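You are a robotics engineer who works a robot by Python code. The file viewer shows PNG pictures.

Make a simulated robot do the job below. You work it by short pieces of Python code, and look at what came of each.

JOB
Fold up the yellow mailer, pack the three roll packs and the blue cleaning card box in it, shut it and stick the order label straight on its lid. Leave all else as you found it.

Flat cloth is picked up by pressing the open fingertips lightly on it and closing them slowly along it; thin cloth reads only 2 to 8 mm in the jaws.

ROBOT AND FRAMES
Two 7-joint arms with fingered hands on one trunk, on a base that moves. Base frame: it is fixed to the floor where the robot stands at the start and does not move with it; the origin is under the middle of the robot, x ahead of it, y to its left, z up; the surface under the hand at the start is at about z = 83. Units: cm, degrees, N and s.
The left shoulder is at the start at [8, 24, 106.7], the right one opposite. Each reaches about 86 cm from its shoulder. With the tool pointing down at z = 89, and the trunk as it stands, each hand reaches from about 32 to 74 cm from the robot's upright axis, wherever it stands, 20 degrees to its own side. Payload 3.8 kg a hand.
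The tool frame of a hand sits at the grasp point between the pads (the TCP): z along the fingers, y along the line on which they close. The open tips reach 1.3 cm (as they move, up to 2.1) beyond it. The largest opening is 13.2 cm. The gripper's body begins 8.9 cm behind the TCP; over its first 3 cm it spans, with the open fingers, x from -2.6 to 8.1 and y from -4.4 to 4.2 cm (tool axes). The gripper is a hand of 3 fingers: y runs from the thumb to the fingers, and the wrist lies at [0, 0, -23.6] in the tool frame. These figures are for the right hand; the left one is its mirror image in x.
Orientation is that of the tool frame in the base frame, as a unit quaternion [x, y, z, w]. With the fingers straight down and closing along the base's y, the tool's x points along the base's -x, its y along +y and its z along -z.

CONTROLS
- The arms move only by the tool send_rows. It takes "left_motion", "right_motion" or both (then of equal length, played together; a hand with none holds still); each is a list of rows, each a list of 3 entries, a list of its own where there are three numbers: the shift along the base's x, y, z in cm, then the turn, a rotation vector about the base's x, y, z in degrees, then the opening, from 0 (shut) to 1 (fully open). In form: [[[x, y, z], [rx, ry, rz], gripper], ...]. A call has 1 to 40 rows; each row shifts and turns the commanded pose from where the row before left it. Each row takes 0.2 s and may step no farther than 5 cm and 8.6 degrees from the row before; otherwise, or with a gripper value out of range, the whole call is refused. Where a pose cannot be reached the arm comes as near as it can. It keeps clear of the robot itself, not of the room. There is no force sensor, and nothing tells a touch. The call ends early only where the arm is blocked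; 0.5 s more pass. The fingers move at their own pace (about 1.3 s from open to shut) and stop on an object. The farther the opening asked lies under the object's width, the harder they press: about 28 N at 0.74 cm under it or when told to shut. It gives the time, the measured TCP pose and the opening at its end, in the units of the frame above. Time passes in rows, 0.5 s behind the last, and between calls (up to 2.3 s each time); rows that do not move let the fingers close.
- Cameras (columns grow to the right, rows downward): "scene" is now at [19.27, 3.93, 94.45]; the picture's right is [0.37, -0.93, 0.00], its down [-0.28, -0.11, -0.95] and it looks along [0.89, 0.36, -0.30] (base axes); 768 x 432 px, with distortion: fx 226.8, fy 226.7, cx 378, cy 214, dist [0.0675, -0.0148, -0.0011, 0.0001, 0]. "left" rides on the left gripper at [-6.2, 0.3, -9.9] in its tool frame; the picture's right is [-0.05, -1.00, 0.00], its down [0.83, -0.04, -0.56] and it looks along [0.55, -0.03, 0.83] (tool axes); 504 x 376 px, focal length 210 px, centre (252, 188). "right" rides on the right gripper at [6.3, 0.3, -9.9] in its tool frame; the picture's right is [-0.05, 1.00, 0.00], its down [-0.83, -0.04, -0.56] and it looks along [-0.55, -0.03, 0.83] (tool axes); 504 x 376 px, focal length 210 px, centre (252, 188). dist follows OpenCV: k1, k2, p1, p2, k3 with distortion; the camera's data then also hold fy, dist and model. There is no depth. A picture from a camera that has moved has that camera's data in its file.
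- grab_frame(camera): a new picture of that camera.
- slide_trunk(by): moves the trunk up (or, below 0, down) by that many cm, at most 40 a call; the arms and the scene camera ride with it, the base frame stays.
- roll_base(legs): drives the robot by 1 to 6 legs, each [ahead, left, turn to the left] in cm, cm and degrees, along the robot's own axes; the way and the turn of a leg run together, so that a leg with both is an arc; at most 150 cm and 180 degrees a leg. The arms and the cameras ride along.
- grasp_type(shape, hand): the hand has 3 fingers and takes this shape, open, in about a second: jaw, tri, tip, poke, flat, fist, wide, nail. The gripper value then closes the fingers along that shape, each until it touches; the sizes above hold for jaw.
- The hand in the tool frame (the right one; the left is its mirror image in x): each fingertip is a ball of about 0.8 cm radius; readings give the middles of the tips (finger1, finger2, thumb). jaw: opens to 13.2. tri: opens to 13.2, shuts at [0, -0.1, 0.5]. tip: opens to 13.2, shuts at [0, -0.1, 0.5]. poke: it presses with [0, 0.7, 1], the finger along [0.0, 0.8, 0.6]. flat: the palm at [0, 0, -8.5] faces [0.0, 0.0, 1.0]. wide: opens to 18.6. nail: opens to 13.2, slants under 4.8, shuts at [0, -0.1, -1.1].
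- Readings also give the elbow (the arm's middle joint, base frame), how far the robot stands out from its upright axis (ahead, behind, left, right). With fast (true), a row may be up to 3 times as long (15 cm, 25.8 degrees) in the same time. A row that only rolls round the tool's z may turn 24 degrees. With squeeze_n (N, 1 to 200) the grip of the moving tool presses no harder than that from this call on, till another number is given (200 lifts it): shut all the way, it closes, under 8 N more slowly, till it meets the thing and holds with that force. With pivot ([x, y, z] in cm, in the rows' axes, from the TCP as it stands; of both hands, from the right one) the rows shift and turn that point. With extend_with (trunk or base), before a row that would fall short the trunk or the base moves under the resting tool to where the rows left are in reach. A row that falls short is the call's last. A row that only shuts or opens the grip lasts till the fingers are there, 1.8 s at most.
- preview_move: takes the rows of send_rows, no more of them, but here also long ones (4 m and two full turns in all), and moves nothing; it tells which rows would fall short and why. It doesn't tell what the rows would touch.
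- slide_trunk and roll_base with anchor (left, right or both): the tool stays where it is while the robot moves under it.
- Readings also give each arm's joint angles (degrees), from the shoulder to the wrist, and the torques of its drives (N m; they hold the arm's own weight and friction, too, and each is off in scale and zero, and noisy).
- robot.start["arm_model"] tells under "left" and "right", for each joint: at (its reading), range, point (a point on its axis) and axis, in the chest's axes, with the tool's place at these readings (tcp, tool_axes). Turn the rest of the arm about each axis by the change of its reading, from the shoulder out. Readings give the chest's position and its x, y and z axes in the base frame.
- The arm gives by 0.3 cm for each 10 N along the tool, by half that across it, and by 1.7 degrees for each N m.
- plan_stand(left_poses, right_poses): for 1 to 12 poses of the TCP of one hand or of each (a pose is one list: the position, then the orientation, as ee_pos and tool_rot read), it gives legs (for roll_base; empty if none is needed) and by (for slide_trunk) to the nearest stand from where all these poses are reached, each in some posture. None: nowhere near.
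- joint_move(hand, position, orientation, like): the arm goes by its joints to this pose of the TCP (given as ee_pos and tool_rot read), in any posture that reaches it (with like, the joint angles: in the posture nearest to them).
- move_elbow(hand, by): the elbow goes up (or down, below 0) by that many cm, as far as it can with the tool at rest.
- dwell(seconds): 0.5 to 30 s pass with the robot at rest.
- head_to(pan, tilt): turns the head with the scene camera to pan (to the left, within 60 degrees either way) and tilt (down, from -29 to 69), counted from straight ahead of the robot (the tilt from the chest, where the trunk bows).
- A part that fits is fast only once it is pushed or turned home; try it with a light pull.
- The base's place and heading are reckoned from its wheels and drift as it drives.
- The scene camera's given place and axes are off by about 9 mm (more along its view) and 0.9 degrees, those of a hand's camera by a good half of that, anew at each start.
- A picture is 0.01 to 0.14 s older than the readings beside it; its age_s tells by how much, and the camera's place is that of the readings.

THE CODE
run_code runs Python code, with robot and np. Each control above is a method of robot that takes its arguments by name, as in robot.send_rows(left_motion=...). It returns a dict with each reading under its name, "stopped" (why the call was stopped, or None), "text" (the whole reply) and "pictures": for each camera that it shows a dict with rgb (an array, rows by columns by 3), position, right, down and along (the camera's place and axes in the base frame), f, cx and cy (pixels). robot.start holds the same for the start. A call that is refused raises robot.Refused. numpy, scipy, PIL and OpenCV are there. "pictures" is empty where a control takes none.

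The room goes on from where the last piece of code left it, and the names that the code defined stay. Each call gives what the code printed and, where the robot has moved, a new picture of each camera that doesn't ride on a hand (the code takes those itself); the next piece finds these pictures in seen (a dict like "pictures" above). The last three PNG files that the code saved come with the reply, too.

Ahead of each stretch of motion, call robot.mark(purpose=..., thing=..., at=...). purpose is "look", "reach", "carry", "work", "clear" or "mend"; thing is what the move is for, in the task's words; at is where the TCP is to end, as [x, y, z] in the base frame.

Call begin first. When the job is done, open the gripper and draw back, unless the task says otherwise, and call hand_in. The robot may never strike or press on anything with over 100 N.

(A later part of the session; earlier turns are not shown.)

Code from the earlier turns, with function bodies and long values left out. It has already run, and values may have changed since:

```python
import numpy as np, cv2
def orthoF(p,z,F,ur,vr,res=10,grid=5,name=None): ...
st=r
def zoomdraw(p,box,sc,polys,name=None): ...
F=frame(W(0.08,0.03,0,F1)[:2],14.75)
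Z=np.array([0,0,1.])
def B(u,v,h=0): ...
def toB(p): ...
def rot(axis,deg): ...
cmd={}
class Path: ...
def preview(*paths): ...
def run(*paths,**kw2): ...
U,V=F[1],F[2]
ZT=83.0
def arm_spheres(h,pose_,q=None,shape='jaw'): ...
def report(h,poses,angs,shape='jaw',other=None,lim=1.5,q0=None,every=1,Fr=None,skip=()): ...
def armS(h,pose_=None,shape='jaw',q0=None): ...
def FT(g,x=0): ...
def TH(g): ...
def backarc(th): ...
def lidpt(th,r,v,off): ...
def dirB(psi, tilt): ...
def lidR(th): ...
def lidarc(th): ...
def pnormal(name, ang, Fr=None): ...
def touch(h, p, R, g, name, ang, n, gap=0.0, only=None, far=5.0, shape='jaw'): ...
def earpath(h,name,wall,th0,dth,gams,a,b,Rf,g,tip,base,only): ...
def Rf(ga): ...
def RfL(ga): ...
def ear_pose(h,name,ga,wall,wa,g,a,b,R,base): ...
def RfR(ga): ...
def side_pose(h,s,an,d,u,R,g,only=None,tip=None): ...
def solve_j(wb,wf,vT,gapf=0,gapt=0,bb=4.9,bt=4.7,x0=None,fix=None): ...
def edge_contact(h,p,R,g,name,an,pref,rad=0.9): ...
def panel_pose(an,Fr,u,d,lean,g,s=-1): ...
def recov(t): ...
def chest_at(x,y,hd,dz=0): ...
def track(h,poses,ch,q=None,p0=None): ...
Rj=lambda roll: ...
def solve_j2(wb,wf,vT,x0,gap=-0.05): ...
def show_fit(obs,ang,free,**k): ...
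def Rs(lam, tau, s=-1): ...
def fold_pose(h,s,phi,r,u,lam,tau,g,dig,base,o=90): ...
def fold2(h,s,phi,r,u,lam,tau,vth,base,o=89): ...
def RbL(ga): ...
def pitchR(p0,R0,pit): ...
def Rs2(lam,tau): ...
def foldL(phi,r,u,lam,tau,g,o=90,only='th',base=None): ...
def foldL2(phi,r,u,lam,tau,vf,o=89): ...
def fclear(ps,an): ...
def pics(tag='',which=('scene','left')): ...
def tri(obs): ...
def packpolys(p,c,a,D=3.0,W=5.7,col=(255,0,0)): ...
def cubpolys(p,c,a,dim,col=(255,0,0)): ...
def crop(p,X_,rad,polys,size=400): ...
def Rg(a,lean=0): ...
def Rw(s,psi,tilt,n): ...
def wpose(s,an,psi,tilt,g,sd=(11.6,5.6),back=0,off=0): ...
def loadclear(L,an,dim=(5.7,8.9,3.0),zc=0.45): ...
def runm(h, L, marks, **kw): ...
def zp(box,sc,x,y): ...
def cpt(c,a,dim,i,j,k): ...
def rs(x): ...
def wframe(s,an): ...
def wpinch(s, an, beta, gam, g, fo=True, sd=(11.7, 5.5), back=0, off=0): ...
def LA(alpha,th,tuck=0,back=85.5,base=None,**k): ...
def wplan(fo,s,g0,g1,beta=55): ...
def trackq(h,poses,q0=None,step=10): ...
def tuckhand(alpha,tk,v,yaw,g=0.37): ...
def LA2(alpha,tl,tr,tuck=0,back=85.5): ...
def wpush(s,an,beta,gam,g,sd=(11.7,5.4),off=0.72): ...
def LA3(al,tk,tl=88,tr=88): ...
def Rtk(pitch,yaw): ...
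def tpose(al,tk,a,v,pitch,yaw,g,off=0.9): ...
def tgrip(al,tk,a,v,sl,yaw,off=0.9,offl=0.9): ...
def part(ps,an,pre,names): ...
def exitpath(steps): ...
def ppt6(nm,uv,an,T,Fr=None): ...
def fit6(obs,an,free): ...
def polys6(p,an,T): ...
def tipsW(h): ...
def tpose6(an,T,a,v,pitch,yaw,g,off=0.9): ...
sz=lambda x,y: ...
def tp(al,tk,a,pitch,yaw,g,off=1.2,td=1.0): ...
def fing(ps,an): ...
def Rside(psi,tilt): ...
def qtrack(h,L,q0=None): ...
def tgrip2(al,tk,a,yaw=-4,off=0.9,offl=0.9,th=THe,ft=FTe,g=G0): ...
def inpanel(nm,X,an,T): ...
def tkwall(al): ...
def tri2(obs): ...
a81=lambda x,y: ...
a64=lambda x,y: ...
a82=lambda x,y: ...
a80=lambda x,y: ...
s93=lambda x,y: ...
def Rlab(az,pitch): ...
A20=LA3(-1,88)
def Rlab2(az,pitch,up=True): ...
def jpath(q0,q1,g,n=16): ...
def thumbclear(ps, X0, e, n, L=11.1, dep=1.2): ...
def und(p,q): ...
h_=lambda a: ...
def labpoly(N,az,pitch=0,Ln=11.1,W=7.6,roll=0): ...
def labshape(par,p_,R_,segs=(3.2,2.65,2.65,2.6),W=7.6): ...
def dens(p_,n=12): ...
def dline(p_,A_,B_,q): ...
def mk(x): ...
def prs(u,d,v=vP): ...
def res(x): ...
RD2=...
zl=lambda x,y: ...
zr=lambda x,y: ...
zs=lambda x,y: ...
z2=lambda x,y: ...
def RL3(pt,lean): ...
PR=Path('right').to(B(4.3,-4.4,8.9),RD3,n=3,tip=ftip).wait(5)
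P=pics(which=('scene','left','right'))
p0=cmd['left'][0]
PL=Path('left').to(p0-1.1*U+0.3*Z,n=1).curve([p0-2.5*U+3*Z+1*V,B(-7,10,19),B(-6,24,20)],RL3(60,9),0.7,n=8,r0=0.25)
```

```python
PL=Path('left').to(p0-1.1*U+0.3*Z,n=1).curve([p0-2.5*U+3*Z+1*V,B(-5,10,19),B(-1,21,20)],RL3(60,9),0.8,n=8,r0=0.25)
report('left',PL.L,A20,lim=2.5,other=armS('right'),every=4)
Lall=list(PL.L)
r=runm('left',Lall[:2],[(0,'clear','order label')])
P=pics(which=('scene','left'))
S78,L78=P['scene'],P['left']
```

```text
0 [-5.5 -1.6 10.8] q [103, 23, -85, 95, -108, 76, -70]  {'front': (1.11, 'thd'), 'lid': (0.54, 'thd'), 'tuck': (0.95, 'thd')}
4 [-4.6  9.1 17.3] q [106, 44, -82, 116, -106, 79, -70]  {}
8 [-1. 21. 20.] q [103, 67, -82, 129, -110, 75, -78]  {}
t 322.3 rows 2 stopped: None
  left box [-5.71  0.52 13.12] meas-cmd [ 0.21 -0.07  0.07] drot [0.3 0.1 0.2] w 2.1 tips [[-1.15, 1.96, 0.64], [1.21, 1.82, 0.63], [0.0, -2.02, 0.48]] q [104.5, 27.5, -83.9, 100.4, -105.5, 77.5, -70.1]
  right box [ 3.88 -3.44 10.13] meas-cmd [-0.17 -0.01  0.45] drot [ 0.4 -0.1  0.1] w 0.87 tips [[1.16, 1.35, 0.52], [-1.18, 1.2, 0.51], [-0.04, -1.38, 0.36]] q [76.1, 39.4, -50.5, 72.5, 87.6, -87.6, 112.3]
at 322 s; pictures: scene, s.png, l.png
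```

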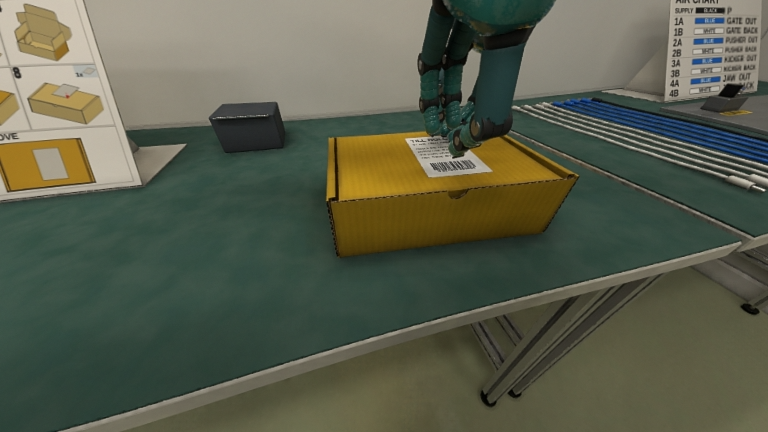

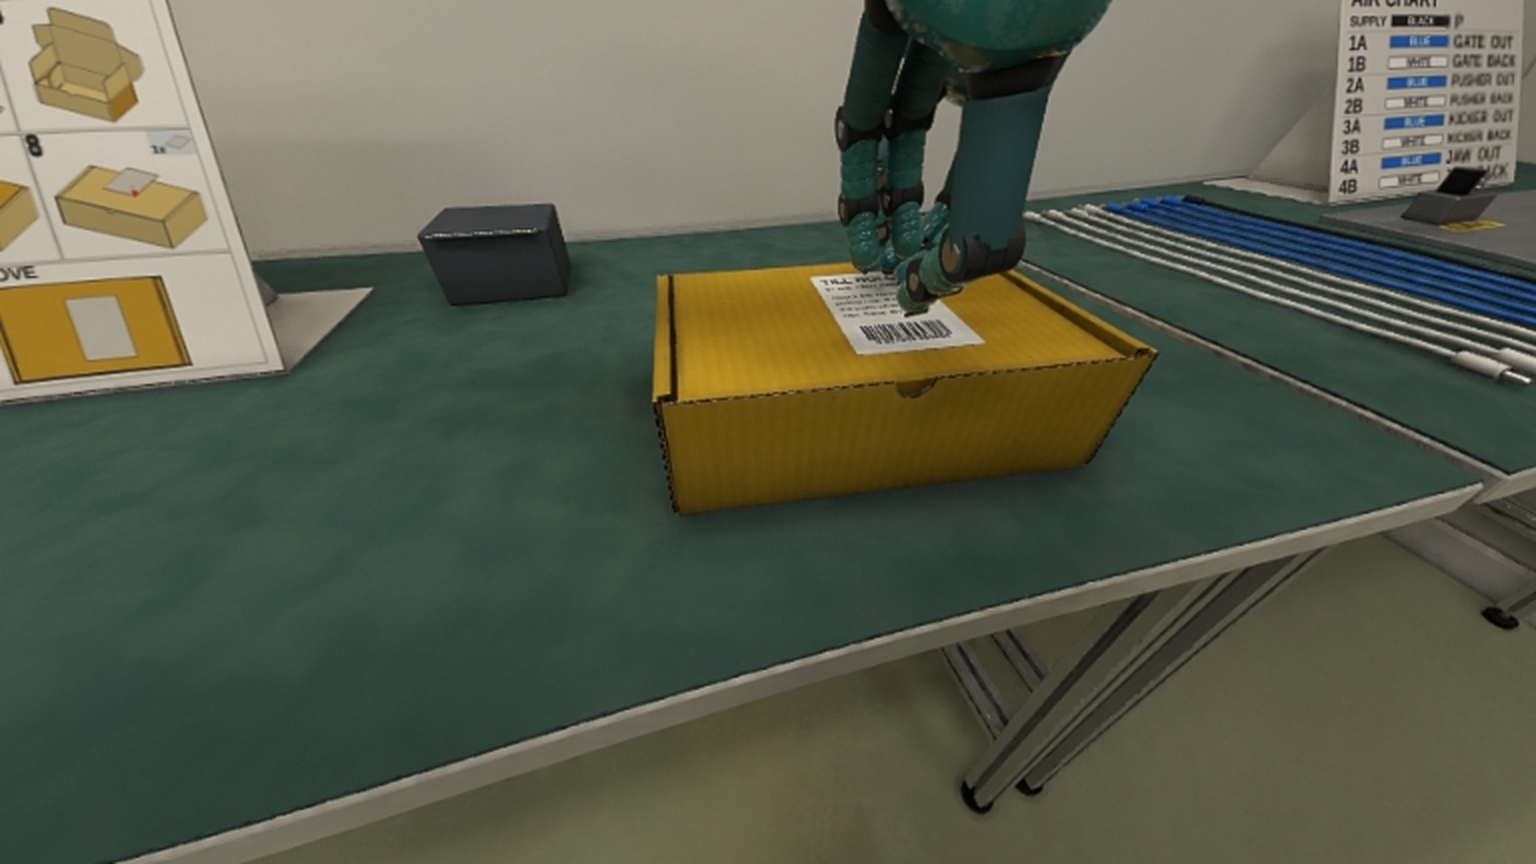

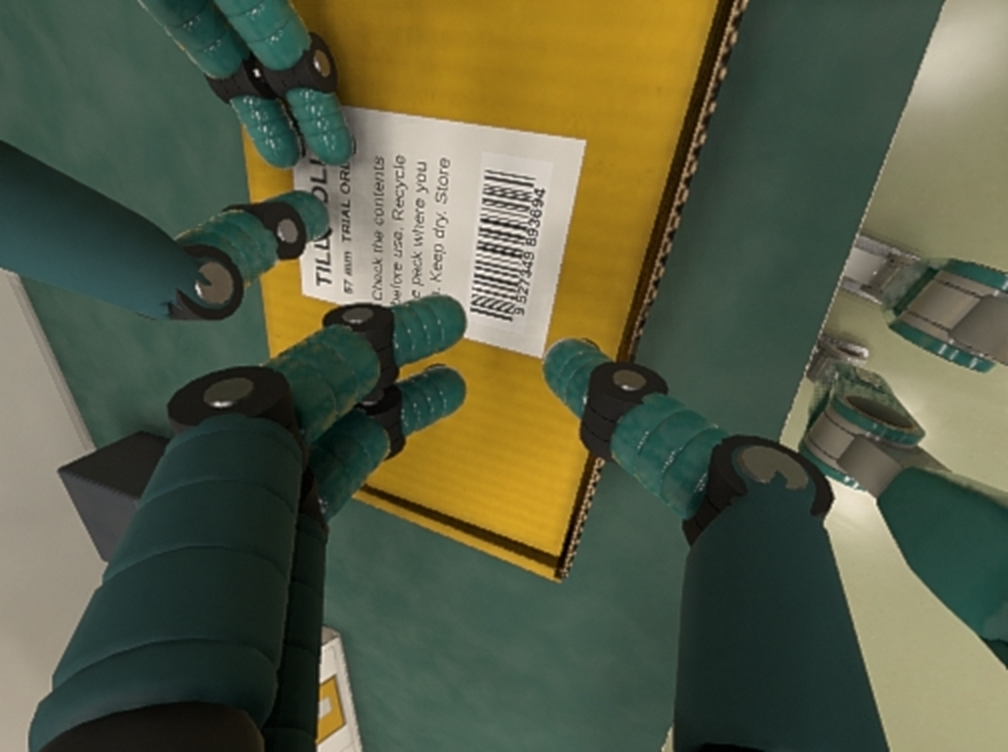

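```python
PL=Path('left'); PL.L=Lall[2:]
PR=Path('right').wait(1).to(B(5.3,-2.05,9.55),RD2,0.32,n=3).to(B(4.6,-2.05,9.52),n=1).to(B(-3.8,-1.85,9.27),n=5).to(B(-4.5,-1.8,9.25),n=1).to(g=0.19,n=1).to(g=0.08,n=1).to(B(-1.5,-1.85,9.27),n=2)
while len(PL.L)<len(PR.L): PL.L.append(PL.L[-1])
ql=qtrack('left',PL.L); oth=[arm_spheres('left',PL.L[i],ql[i,:7]) for i in range(len(PL.L))]
report('right',PR.L,A20,lim=2.5,other=oth)
preview(PL,PR)
```

```text
0 [ 4.  -3.4  9.7] q [76, 39, -51, 72, 87, -88, 112]  {'back': (2.13, 'f1d'), 'lid': (-0.63, 'f2d')}
1 [ 4.5 -3.   9.6] q [79, 37, -54, 71, 84, -90, 115]  {'back': (1.61, 'f1d'), 'lid': (-0.63, 'f2d')}
2 [ 4.9 -2.5  9.6] q [83, 34, -58, 69, 80, -92, 118]  {'back': (1.11, 'f1d'), 'lid': (-0.5, 'f2d')}
3 [ 5.3 -2.   9.5] q [86, 30, -61, 66, 77, -95, 119]  {'back': (0.69, 'f1d'), 'lid': (-0.38, 'thd')}
4 [ 4.6 -2.   9.5] q [85, 31, -61, 69, 77, -95, 121]  {'back': (1.32, 'f1d'), 'lid': (-0.4, 'thd')}
5 [ 2.9 -2.   9.5] q [84, 34, -61, 75, 77, -96, 124]  {'lid': (-0.42, 'thd')}
6 [ 1.2 -2.   9.4] q [83, 36, -61, 80, 78, -96, 127]  {'lid': (-0.44, 'thd')}
7 [-0.4 -1.9  9.4] q [81, 37, -60, 86, 78, -97, 130]  {'lid': (-0.46, 'thd')}
8 [-2.1 -1.9  9.3] q [80, 39, -60, 90, 78, -97, 133]  {'lid': (-0.49, 'thd')}
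9 [-3.8 -1.8  9.3] q [79, 41, -60, 95, 78, -98, 136]  {'lid': (-0.51, 'thd')}
10 [-4.5 -1.8  9.2] q [79, 41, -60, 97, 78, -98, 137]  {'lid': (-0.51, 'thd'), 'tuck': (2.1, 'thd')}
11 [-4.5 -1.8  9.2] q [79, 41, -60, 97, 78, -98, 137]  {'front': (2.47, 'f2d'), 'lid': (-0.49, 'thd'), 'tuck': (2.01, 'f2d')}
12 [-4.5 -1.8  9.2] q [79, 41, -60, 97, 78, -98, 137]  {'front': (2.32, 'f2d'), 'lid': (-0.48, 'thd'), 'tuck': (1.86, 'f2d')}
13 [-3.  -1.8  9.3] q [80, 40, -60, 93, 78, -97, 135]  {'lid': (-0.49, 'thd')}
14 [-1.5 -1.8  9.3] q [81, 38, -60, 89, 78, -97, 132]  {'lid': (-0.51, 'thd')}
15 rows: every row is in reach
left fingertips at the last pose, as now bent (base frame): [[36.3, 19.2, 103.6], [36.0, 21.6, 103.2], [32.8, 19.9, 101.7]]
right fingertips at the last pose, as now bent (base frame): [[36.3, -3.5, 91.9], [34.0, -4.1, 91.9], [34.4, -1.3, 91.9]]
at 322 s; pictures: scene
```

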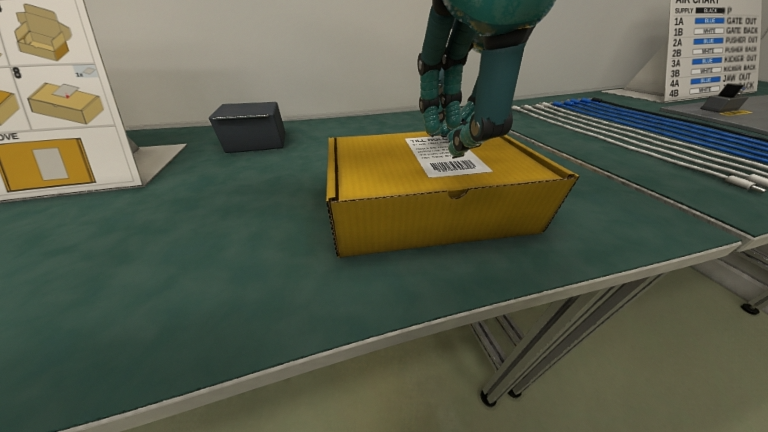

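```python
RDf=rot(Z,-20)@RD2
PL=Path('left'); PL.L=Lall[2:]
PR=Path('right').wait(1).to(B(4.6,-2.05,9.5),RDf,0.32,n=4).to(B(-3.8,-1.85,9.25),RD2,n=5).to(B(-4.5,-1.8,9.22),n=1)
while len(PL.L)<len(PR.L): PL.L.append(PL.L[-1])
ql=qtrack('left',PL.L); oth=[arm_spheres('left',PL.L[i],ql[i,:7]) for i in range(len(PL.L))]
report('right',PR.L,A20,lim=2.5,other=oth,every=2)
for i in (4,10):
    pe=PR.L[i]; print([toB(pe[0]+pe[1]@t).round(2) for t in (FT(pe[2],1.2),FT(pe[2],-1.2),TH(pe[2]))])
robot.mark(purpose='work',thing='order label',at=[float(x) for x in PR.L[-1][0]])
r=run(PL,PR)
P=pics(which=('scene','right'))
S79,R79=P['scene'],P['right']
print([toB(t).round(2) for t in tipsW('right')])
```

```text
0 [ 4.  -3.4  9.7] q [76, 39, -51, 72, 87, -88, 112]  {'back': (2.13, 'f1d'), 'lid': (-0.63, 'f2d')}
2 [ 4.3 -2.7  9.6] q [80, 36, -56, 72, 81, -91, 128]  {'back': (2.03, 'f1d'), 'lid': (-0.59, 'f2d')}
4 [ 4.6 -2.   9.5] q [85, 31, -61, 68, 77, -96, 140]  {'back': (2.3, 'f1d'), 'lid': (-0.44, 'thd')}
6 [ 1.2 -2.   9.4] q [83, 35, -61, 80, 77, -97, 139]  {'lid': (-0.47, 'thd')}
8 [-2.1 -1.9  9.3] q [80, 39, -60, 90, 78, -97, 137]  {'lid': (-0.51, 'thd')}
10 [-4.5 -1.8  9.2] q [79, 41, -60, 97, 79, -97, 137]  {'lid': (-0.54, 'thd'), 'tuck': (2.1, 'thd')}
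[array([ 5.38, -5.16,  9.09]), array([ 3.  , -4.83,  9.07]), array([5.02, 0.87, 8.97])]
[array([-2.7 , -4.46,  8.81]), array([-5.05, -4.96,  8.79]), array([-5.11,  1.09,  8.69])]
t 324.9 rows 11 stopped: None
  left box [-0.81 21.12 19.99] meas-cmd [ 0.19  0.12 -0.01] drot [0.2 0.4 0.2] w 10.33 tips [[-1.18, 6.09, 0.48], [1.21, 6.08, 0.57], [-0.06, -6.21, 0.36]] q [101.8, 66.8, -80.9, 128.3, -109.8, 75.8, -78.5]
  right box [-4.49 -1.83  9.62] meas-cmd [ 0.01 -0.03  0.4 ] drot [ 0.7 -0.4 -0. ] w 4.22 tips [[1.23, 2.86, 0.5], [-1.23, 3.0, 0.68], [-0.03, -3.02, 0.37]] q [79.6, 42.0, -60.9, 97.4, 79.4, -96.1, 137.4]
[array([-2.69, -4.38,  9.19]), array([-5.06, -5.02,  8.97]), array([-5.14,  1.12,  9.2 ])]
at 325 s; pictures: scene, s.png, r.png
```

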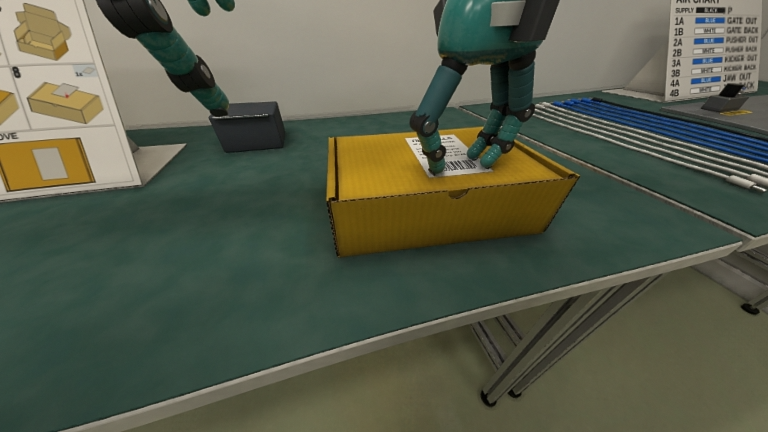

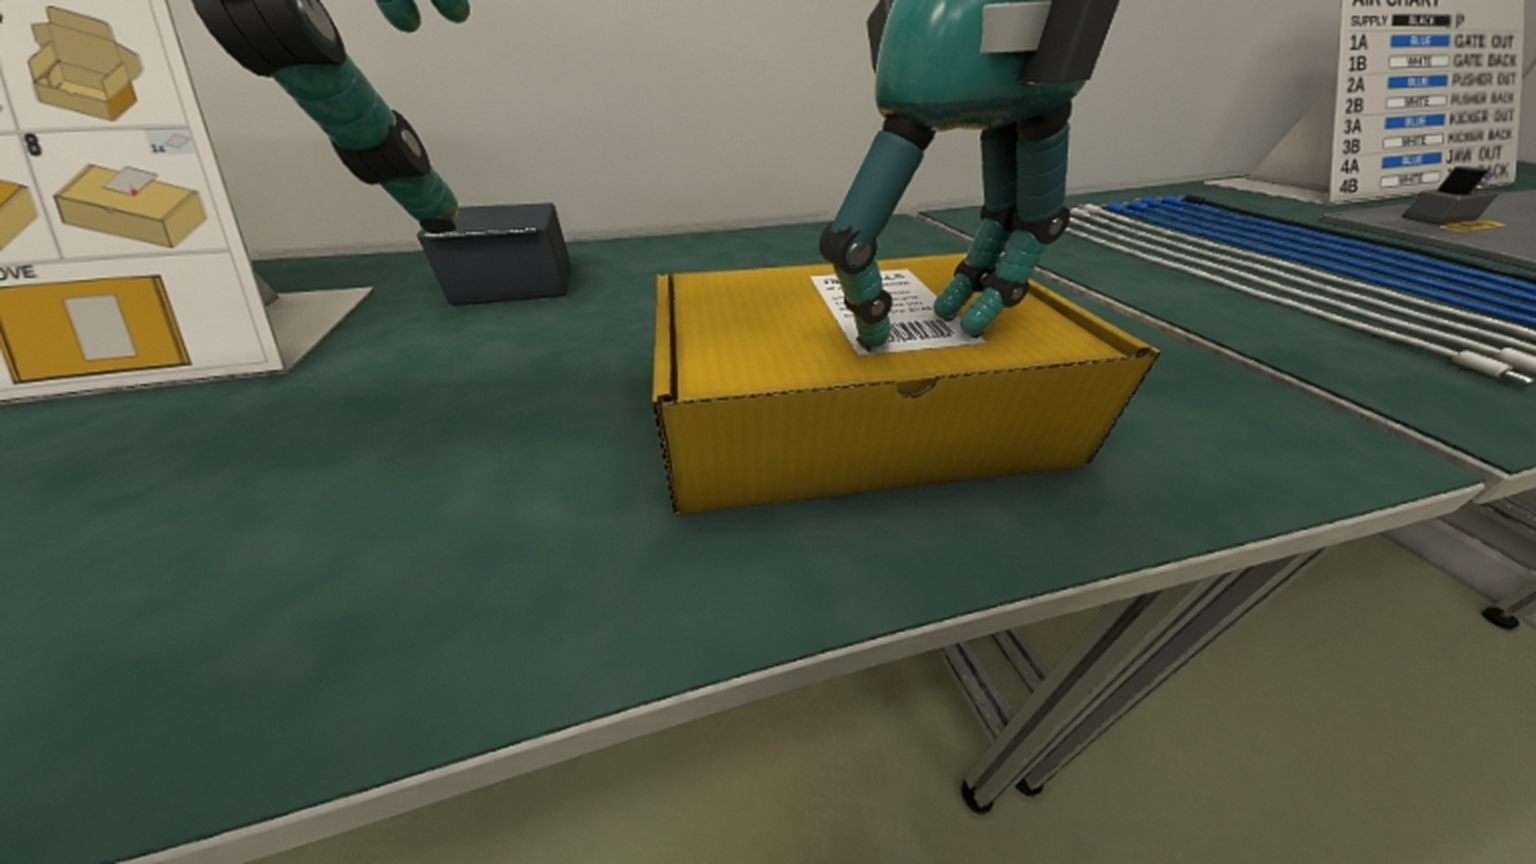

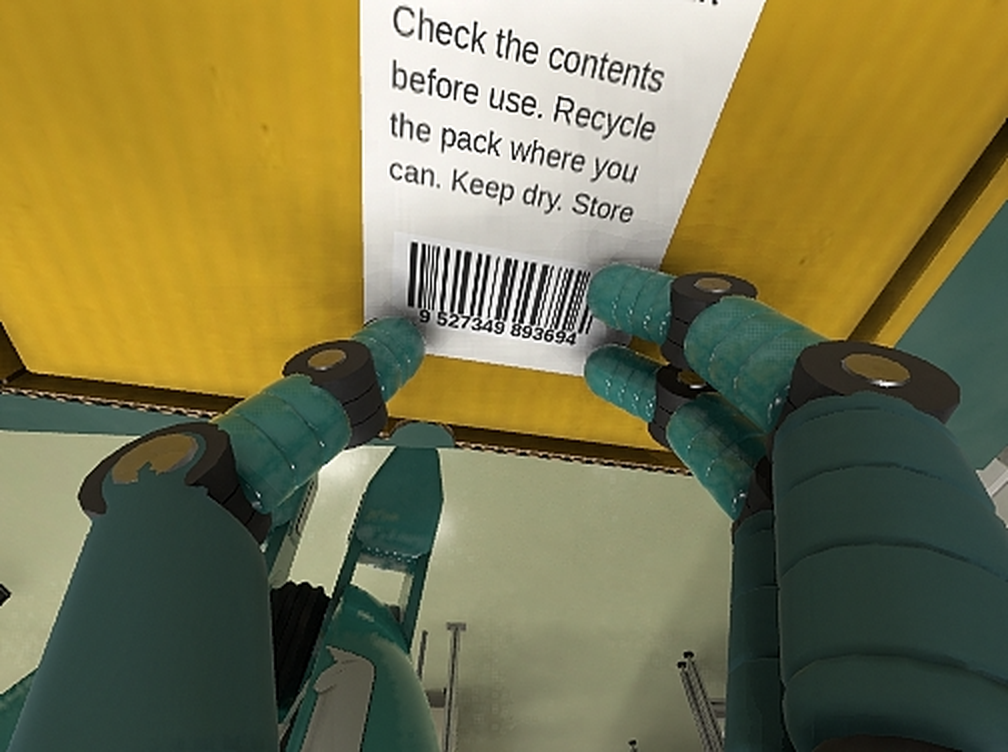

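```python
PR=Path('right').to(g=0.2,n=1).to(g=0.08,n=1).to(B(-1.5,-1.85,9.27),n=2)
n1=len(PR.L)
PR.to(B(-1.4,-1.9,11.3),n=1).curve([B(-1.3,-3,17),B(-1.3,-9,19.5)],Rside(15,14),0.75,n=4,r0=0.2)
report('right',PR.L,A20,lim=2.0,other=armS('left'),every=2)
r=runm('right',PR.L,[(0,'work','order label'),(n1,'clear','order label')])
P=pics(which=('scene','right'))
S80,R80=P['scene'],P['right']
orthoF(R80,ZT+8.15,F,(-11,11),(-15,15),res=36,grid=2,name='a.png')
```

```text
0 [-4.5 -1.8  9.2] q [80, 42, -61, 97, 79, -97, 137]  {'lid': (-0.53, 'thd')}
2 [-3.  -1.8  9.2] q [81, 40, -62, 93, 79, -96, 135]  {'lid': (-0.51, 'thd')}
4 [-1.4 -1.9 11.3] q [83, 39, -61, 89, 80, -98, 132]  {'lid': (1.52, 'thd')}
6 [-1.3 -4.3 16.3] q [85, 46, -57, 95, 82, -98, 131]  {}
8 [-1.3 -9.  19.5] q [81, 57, -51, 103, 82, -93, 126]  {}
t 326.2 rows 4 stopped: None
  left box [-0.81 21.1  20.03] meas-cmd [0.19 0.1  0.03] drot [0.3 0.4 0. ] w 10.33 tips [[-1.18, 6.09, 0.48], [1.21, 6.08, 0.57], [-0.06, -6.21, 0.36]] q [101.9, 66.8, -80.9, 128.4, -109.8, 75.9, -78.5]
  right box [-1.57 -1.8   9.41] meas-cmd [-0.07  0.05  0.14] drot [ 0.4 -0.1  0.1] w 1.07 tips [[1.14, 0.78, 0.18], [-1.23, 0.68, 0.33], [-0.01, -0.53, 0.01]] q [81.2, 39.0, -61.4, 89.2, 78.9, -95.9, 132.5]
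t 327.7 rows 5 stopped: None
  left box [-0.82 21.12 19.99] meas-cmd [ 0.18  0.12 -0.01] drot [0.2 0.3 0. ] w 10.33 tips [[-1.18, 6.09, 0.48], [1.21, 6.08, 0.57], [-0.06, -6.21, 0.36]] q [102.0, 66.8, -80.9, 128.4, -109.8, 75.9, -78.5]
  right box [-1.42 -9.05 19.44] meas-cmd [-0.12 -0.05 -0.06] drot [-0.1  0.  -0. ] w 8.62 tips [[1.16, 5.03, 0.62], [-1.15, 5.13, 0.63], [0.02, -5.27, 0.5]] q [81.2, 56.9, -51.2, 103.1, 82.1, -93.2, 126.5]
at 328 s; pictures: scene, s.png, r.png, a.png
```

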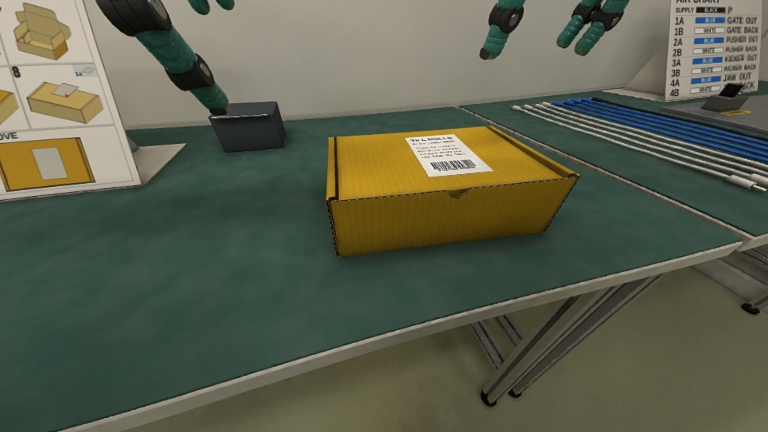

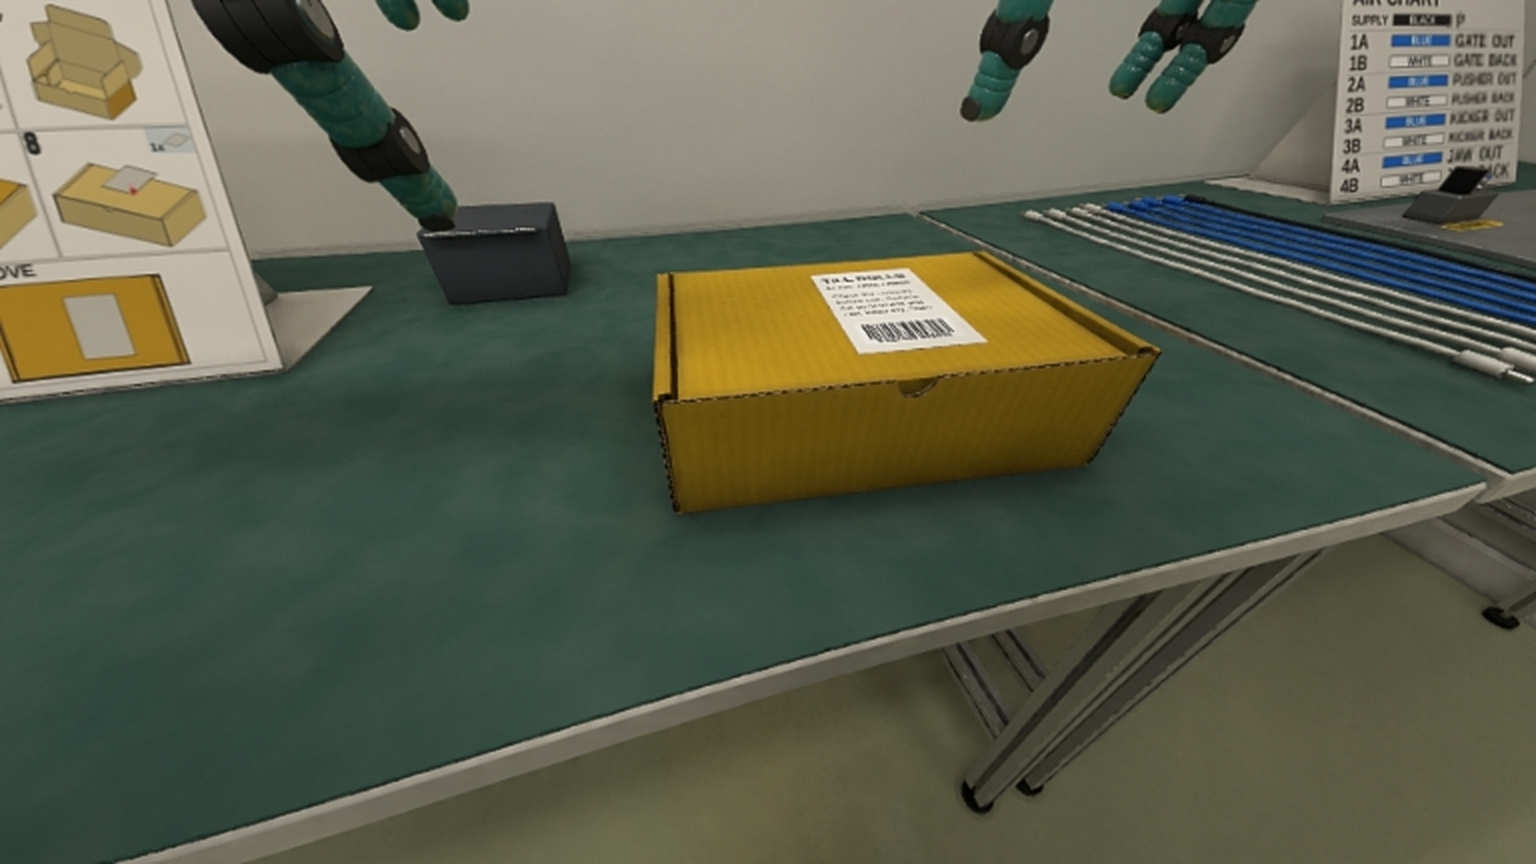

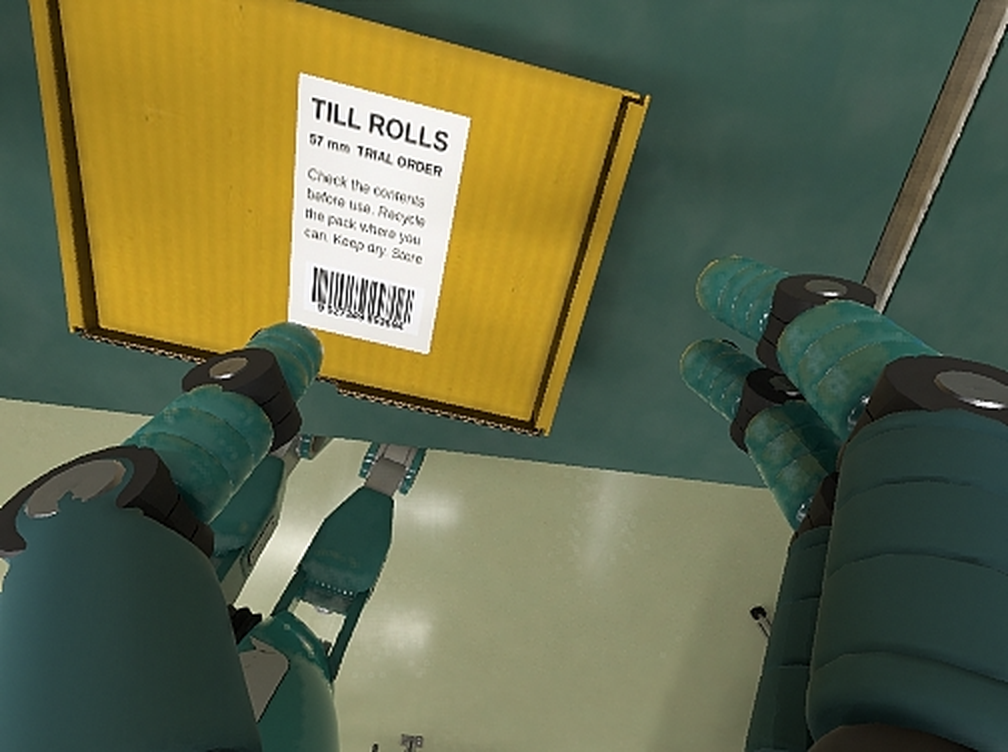

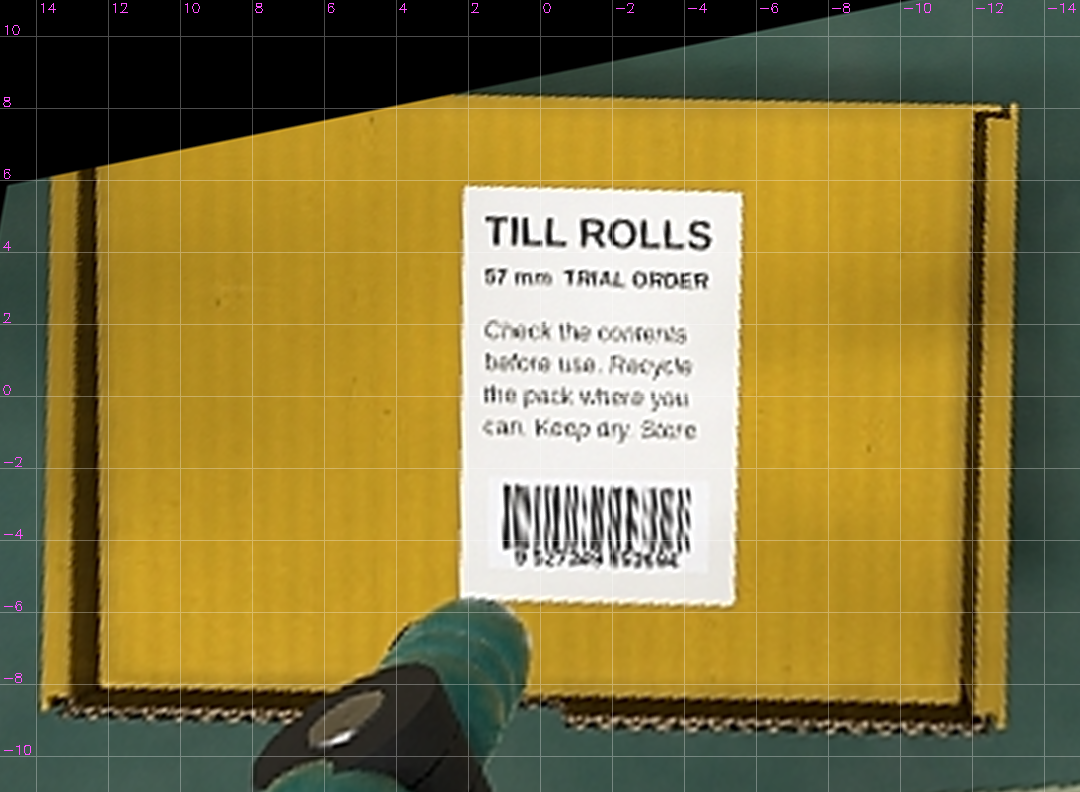

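```python
PR=Path('right').to(B(-2.5,-24,21),Rside(15,28),1.0,n=5)
PL=Path('left').to(B(-1,24,21),g=1.0,n=5)
report('right',PR.L,A20,lim=4.0,other=armS('left'),every=4); report('left',PL.L,A20,lim=4.0,every=4)
robot.mark(purpose='clear',thing='yellow mailer',at=[float(x) for x in PR.L[-1][0]])
r=run(PL,PR)
P=pics(which=('scene','right'))
S81,R81=P['scene'],P['right']
zoomdraw(S81,(310,105,600,270),5,[],'a.png')
# label against the lid, from the top view
ang=lambda a,b:np.degrees(np.arctan2(b[1]-a[1],b[0]-a[0]))
print('label far edge',ang((465,186),(743,192)),'lid back edge',ang((450,94),(1000,104)),'label side',ang((743,192),(734,605))-90,'lid side',ang((974,115),(960,704))-90)
```

```text
0 [ -1.5 -12.   19.8] q [78, 62, -49, 105, 82, -90, 123]  {}
4 [ -2.5 -24.   21. ] q [63, 82, -39, 108, 87, -73, 107]  {}
0 [-1.  21.6 20.2] q [102, 68, -81, 130, -110, 76, -78]  {}
4 [-1. 24. 21.] q [102, 73, -80, 131, -108, 74, -82]  {}
t 329.5 rows 5 stopped: None
  left box [-0.83 24.01 21.04] meas-cmd [0.17 0.01 0.04] drot [ 0.1  0.4 -0. ] w 13.13 tips [[-1.15, 7.39, 0.5], [1.23, 7.34, 0.51], [0.05, -7.5, 0.36]] q [101.5, 72.9, -79.7, 130.7, -107.7, 74.7, -82.3]
  right box [ -2.74 -23.95  21.06] meas-cmd [-0.24  0.05  0.06] drot [-0.1 -0.   0.1] w 13.09 tips [[1.15, 7.32, 0.54], [-1.25, 7.34, 0.62], [0.02, -7.46, 0.39]] q [62.2, 81.4, -38.0, 107.9, 86.2, -73.9, 106.8]
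label far edge 1.2364076028561433 lid back edge 1.0416266760099742 label side 1.2483787235190391 lid side 1.3616127376678122
at 329 s; pictures: scene, s.png, r.png, a.png
```

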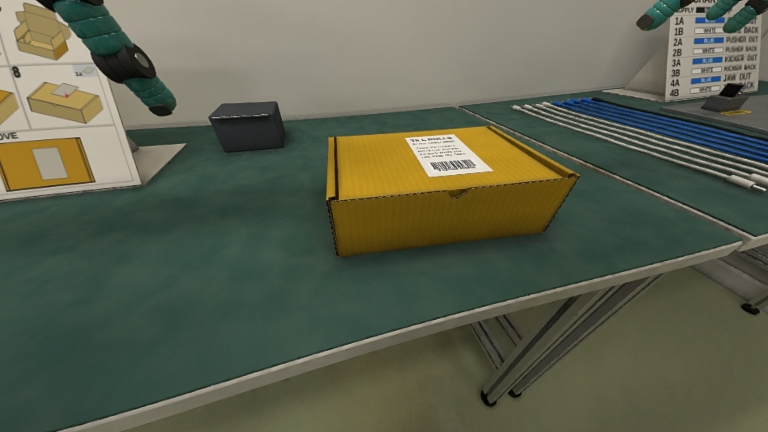

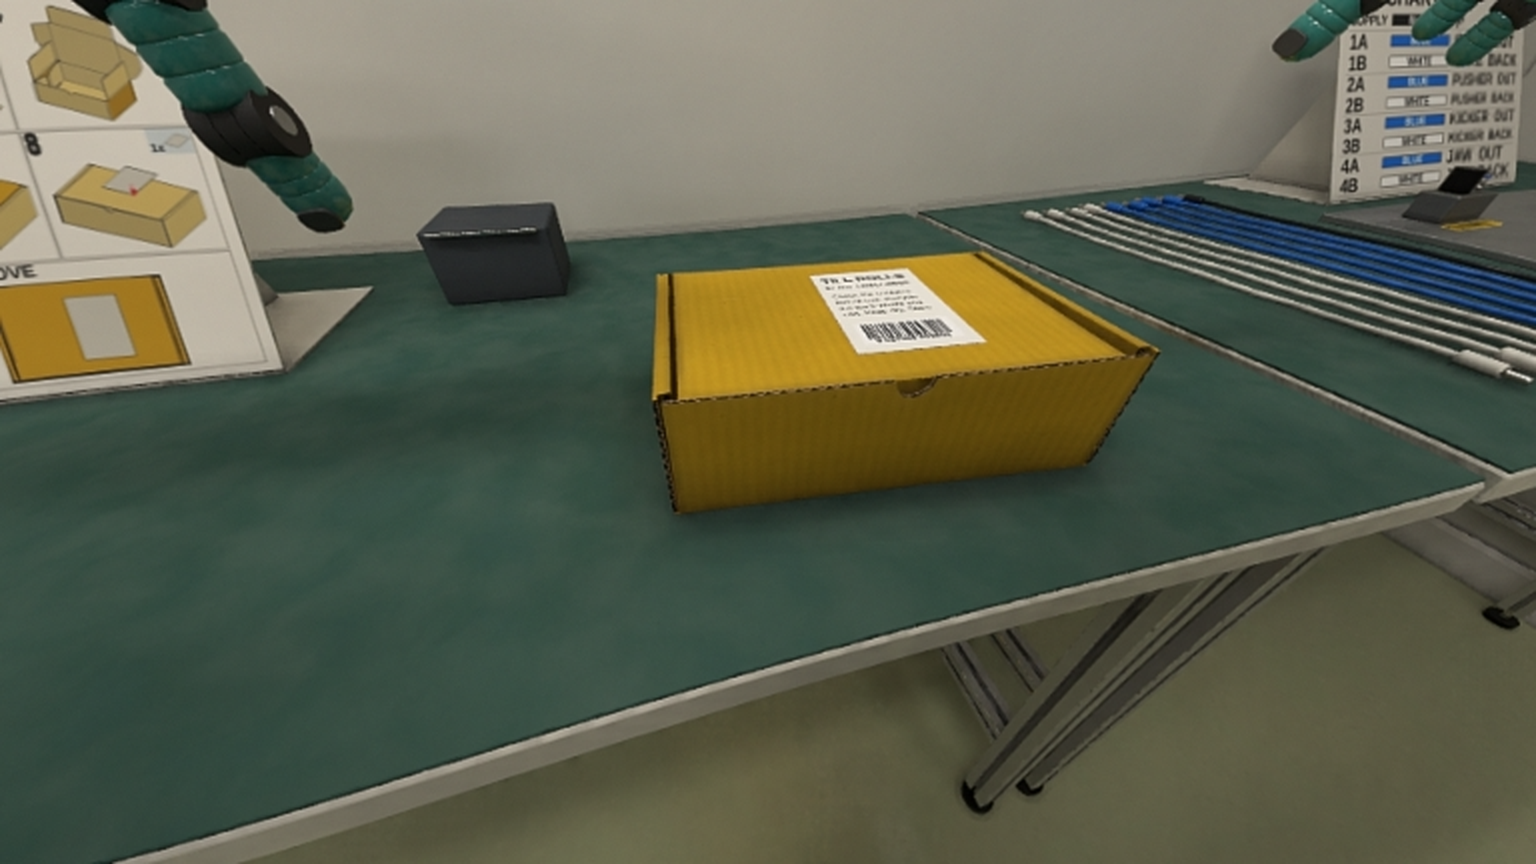

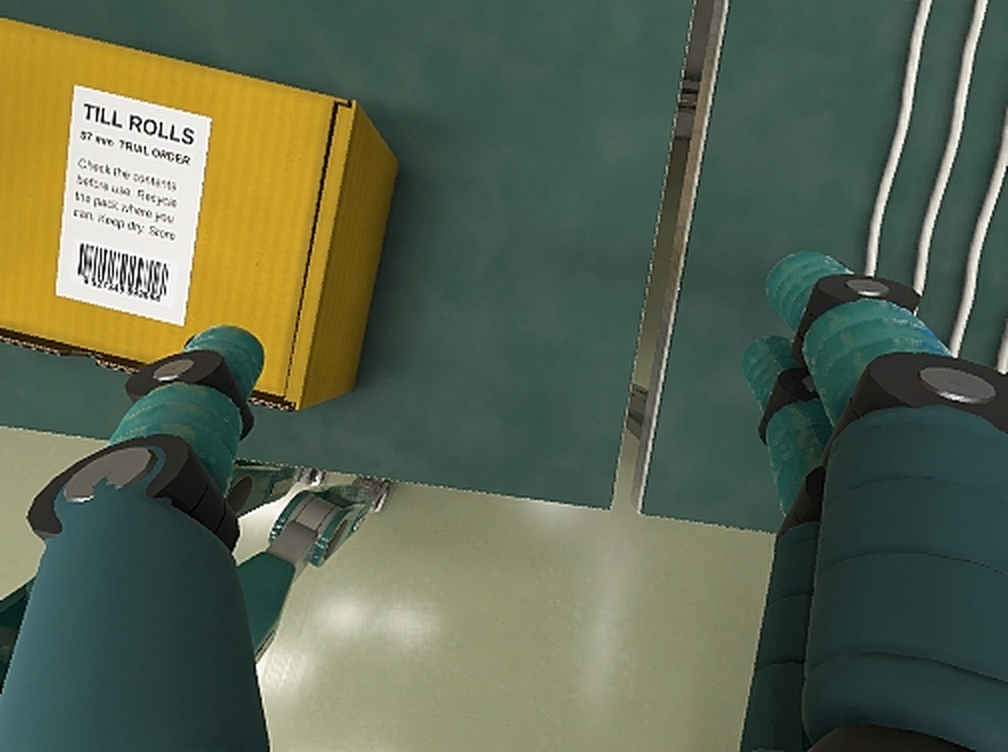

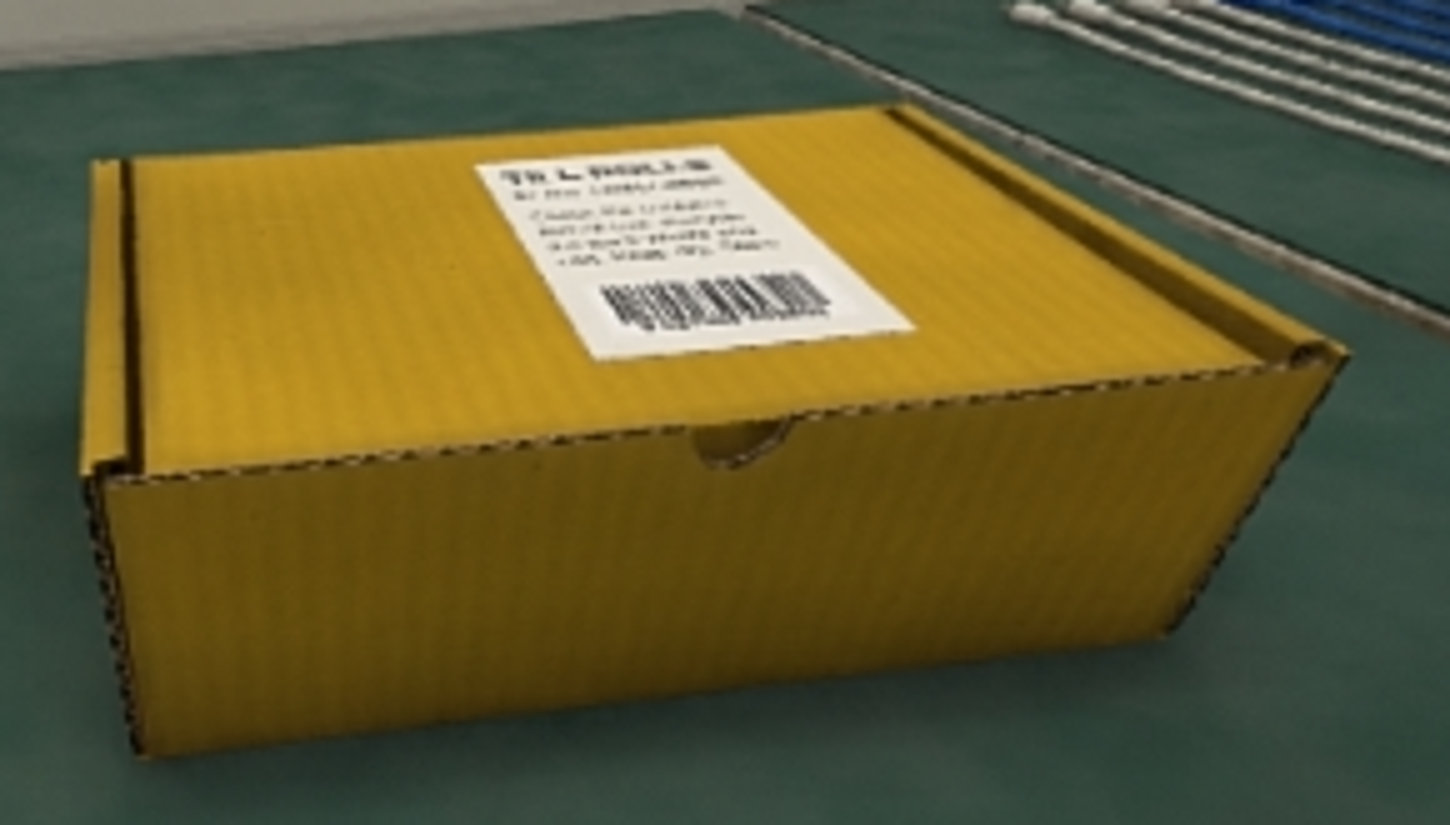

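Request:
hand_in()

```text
Handed in.
```

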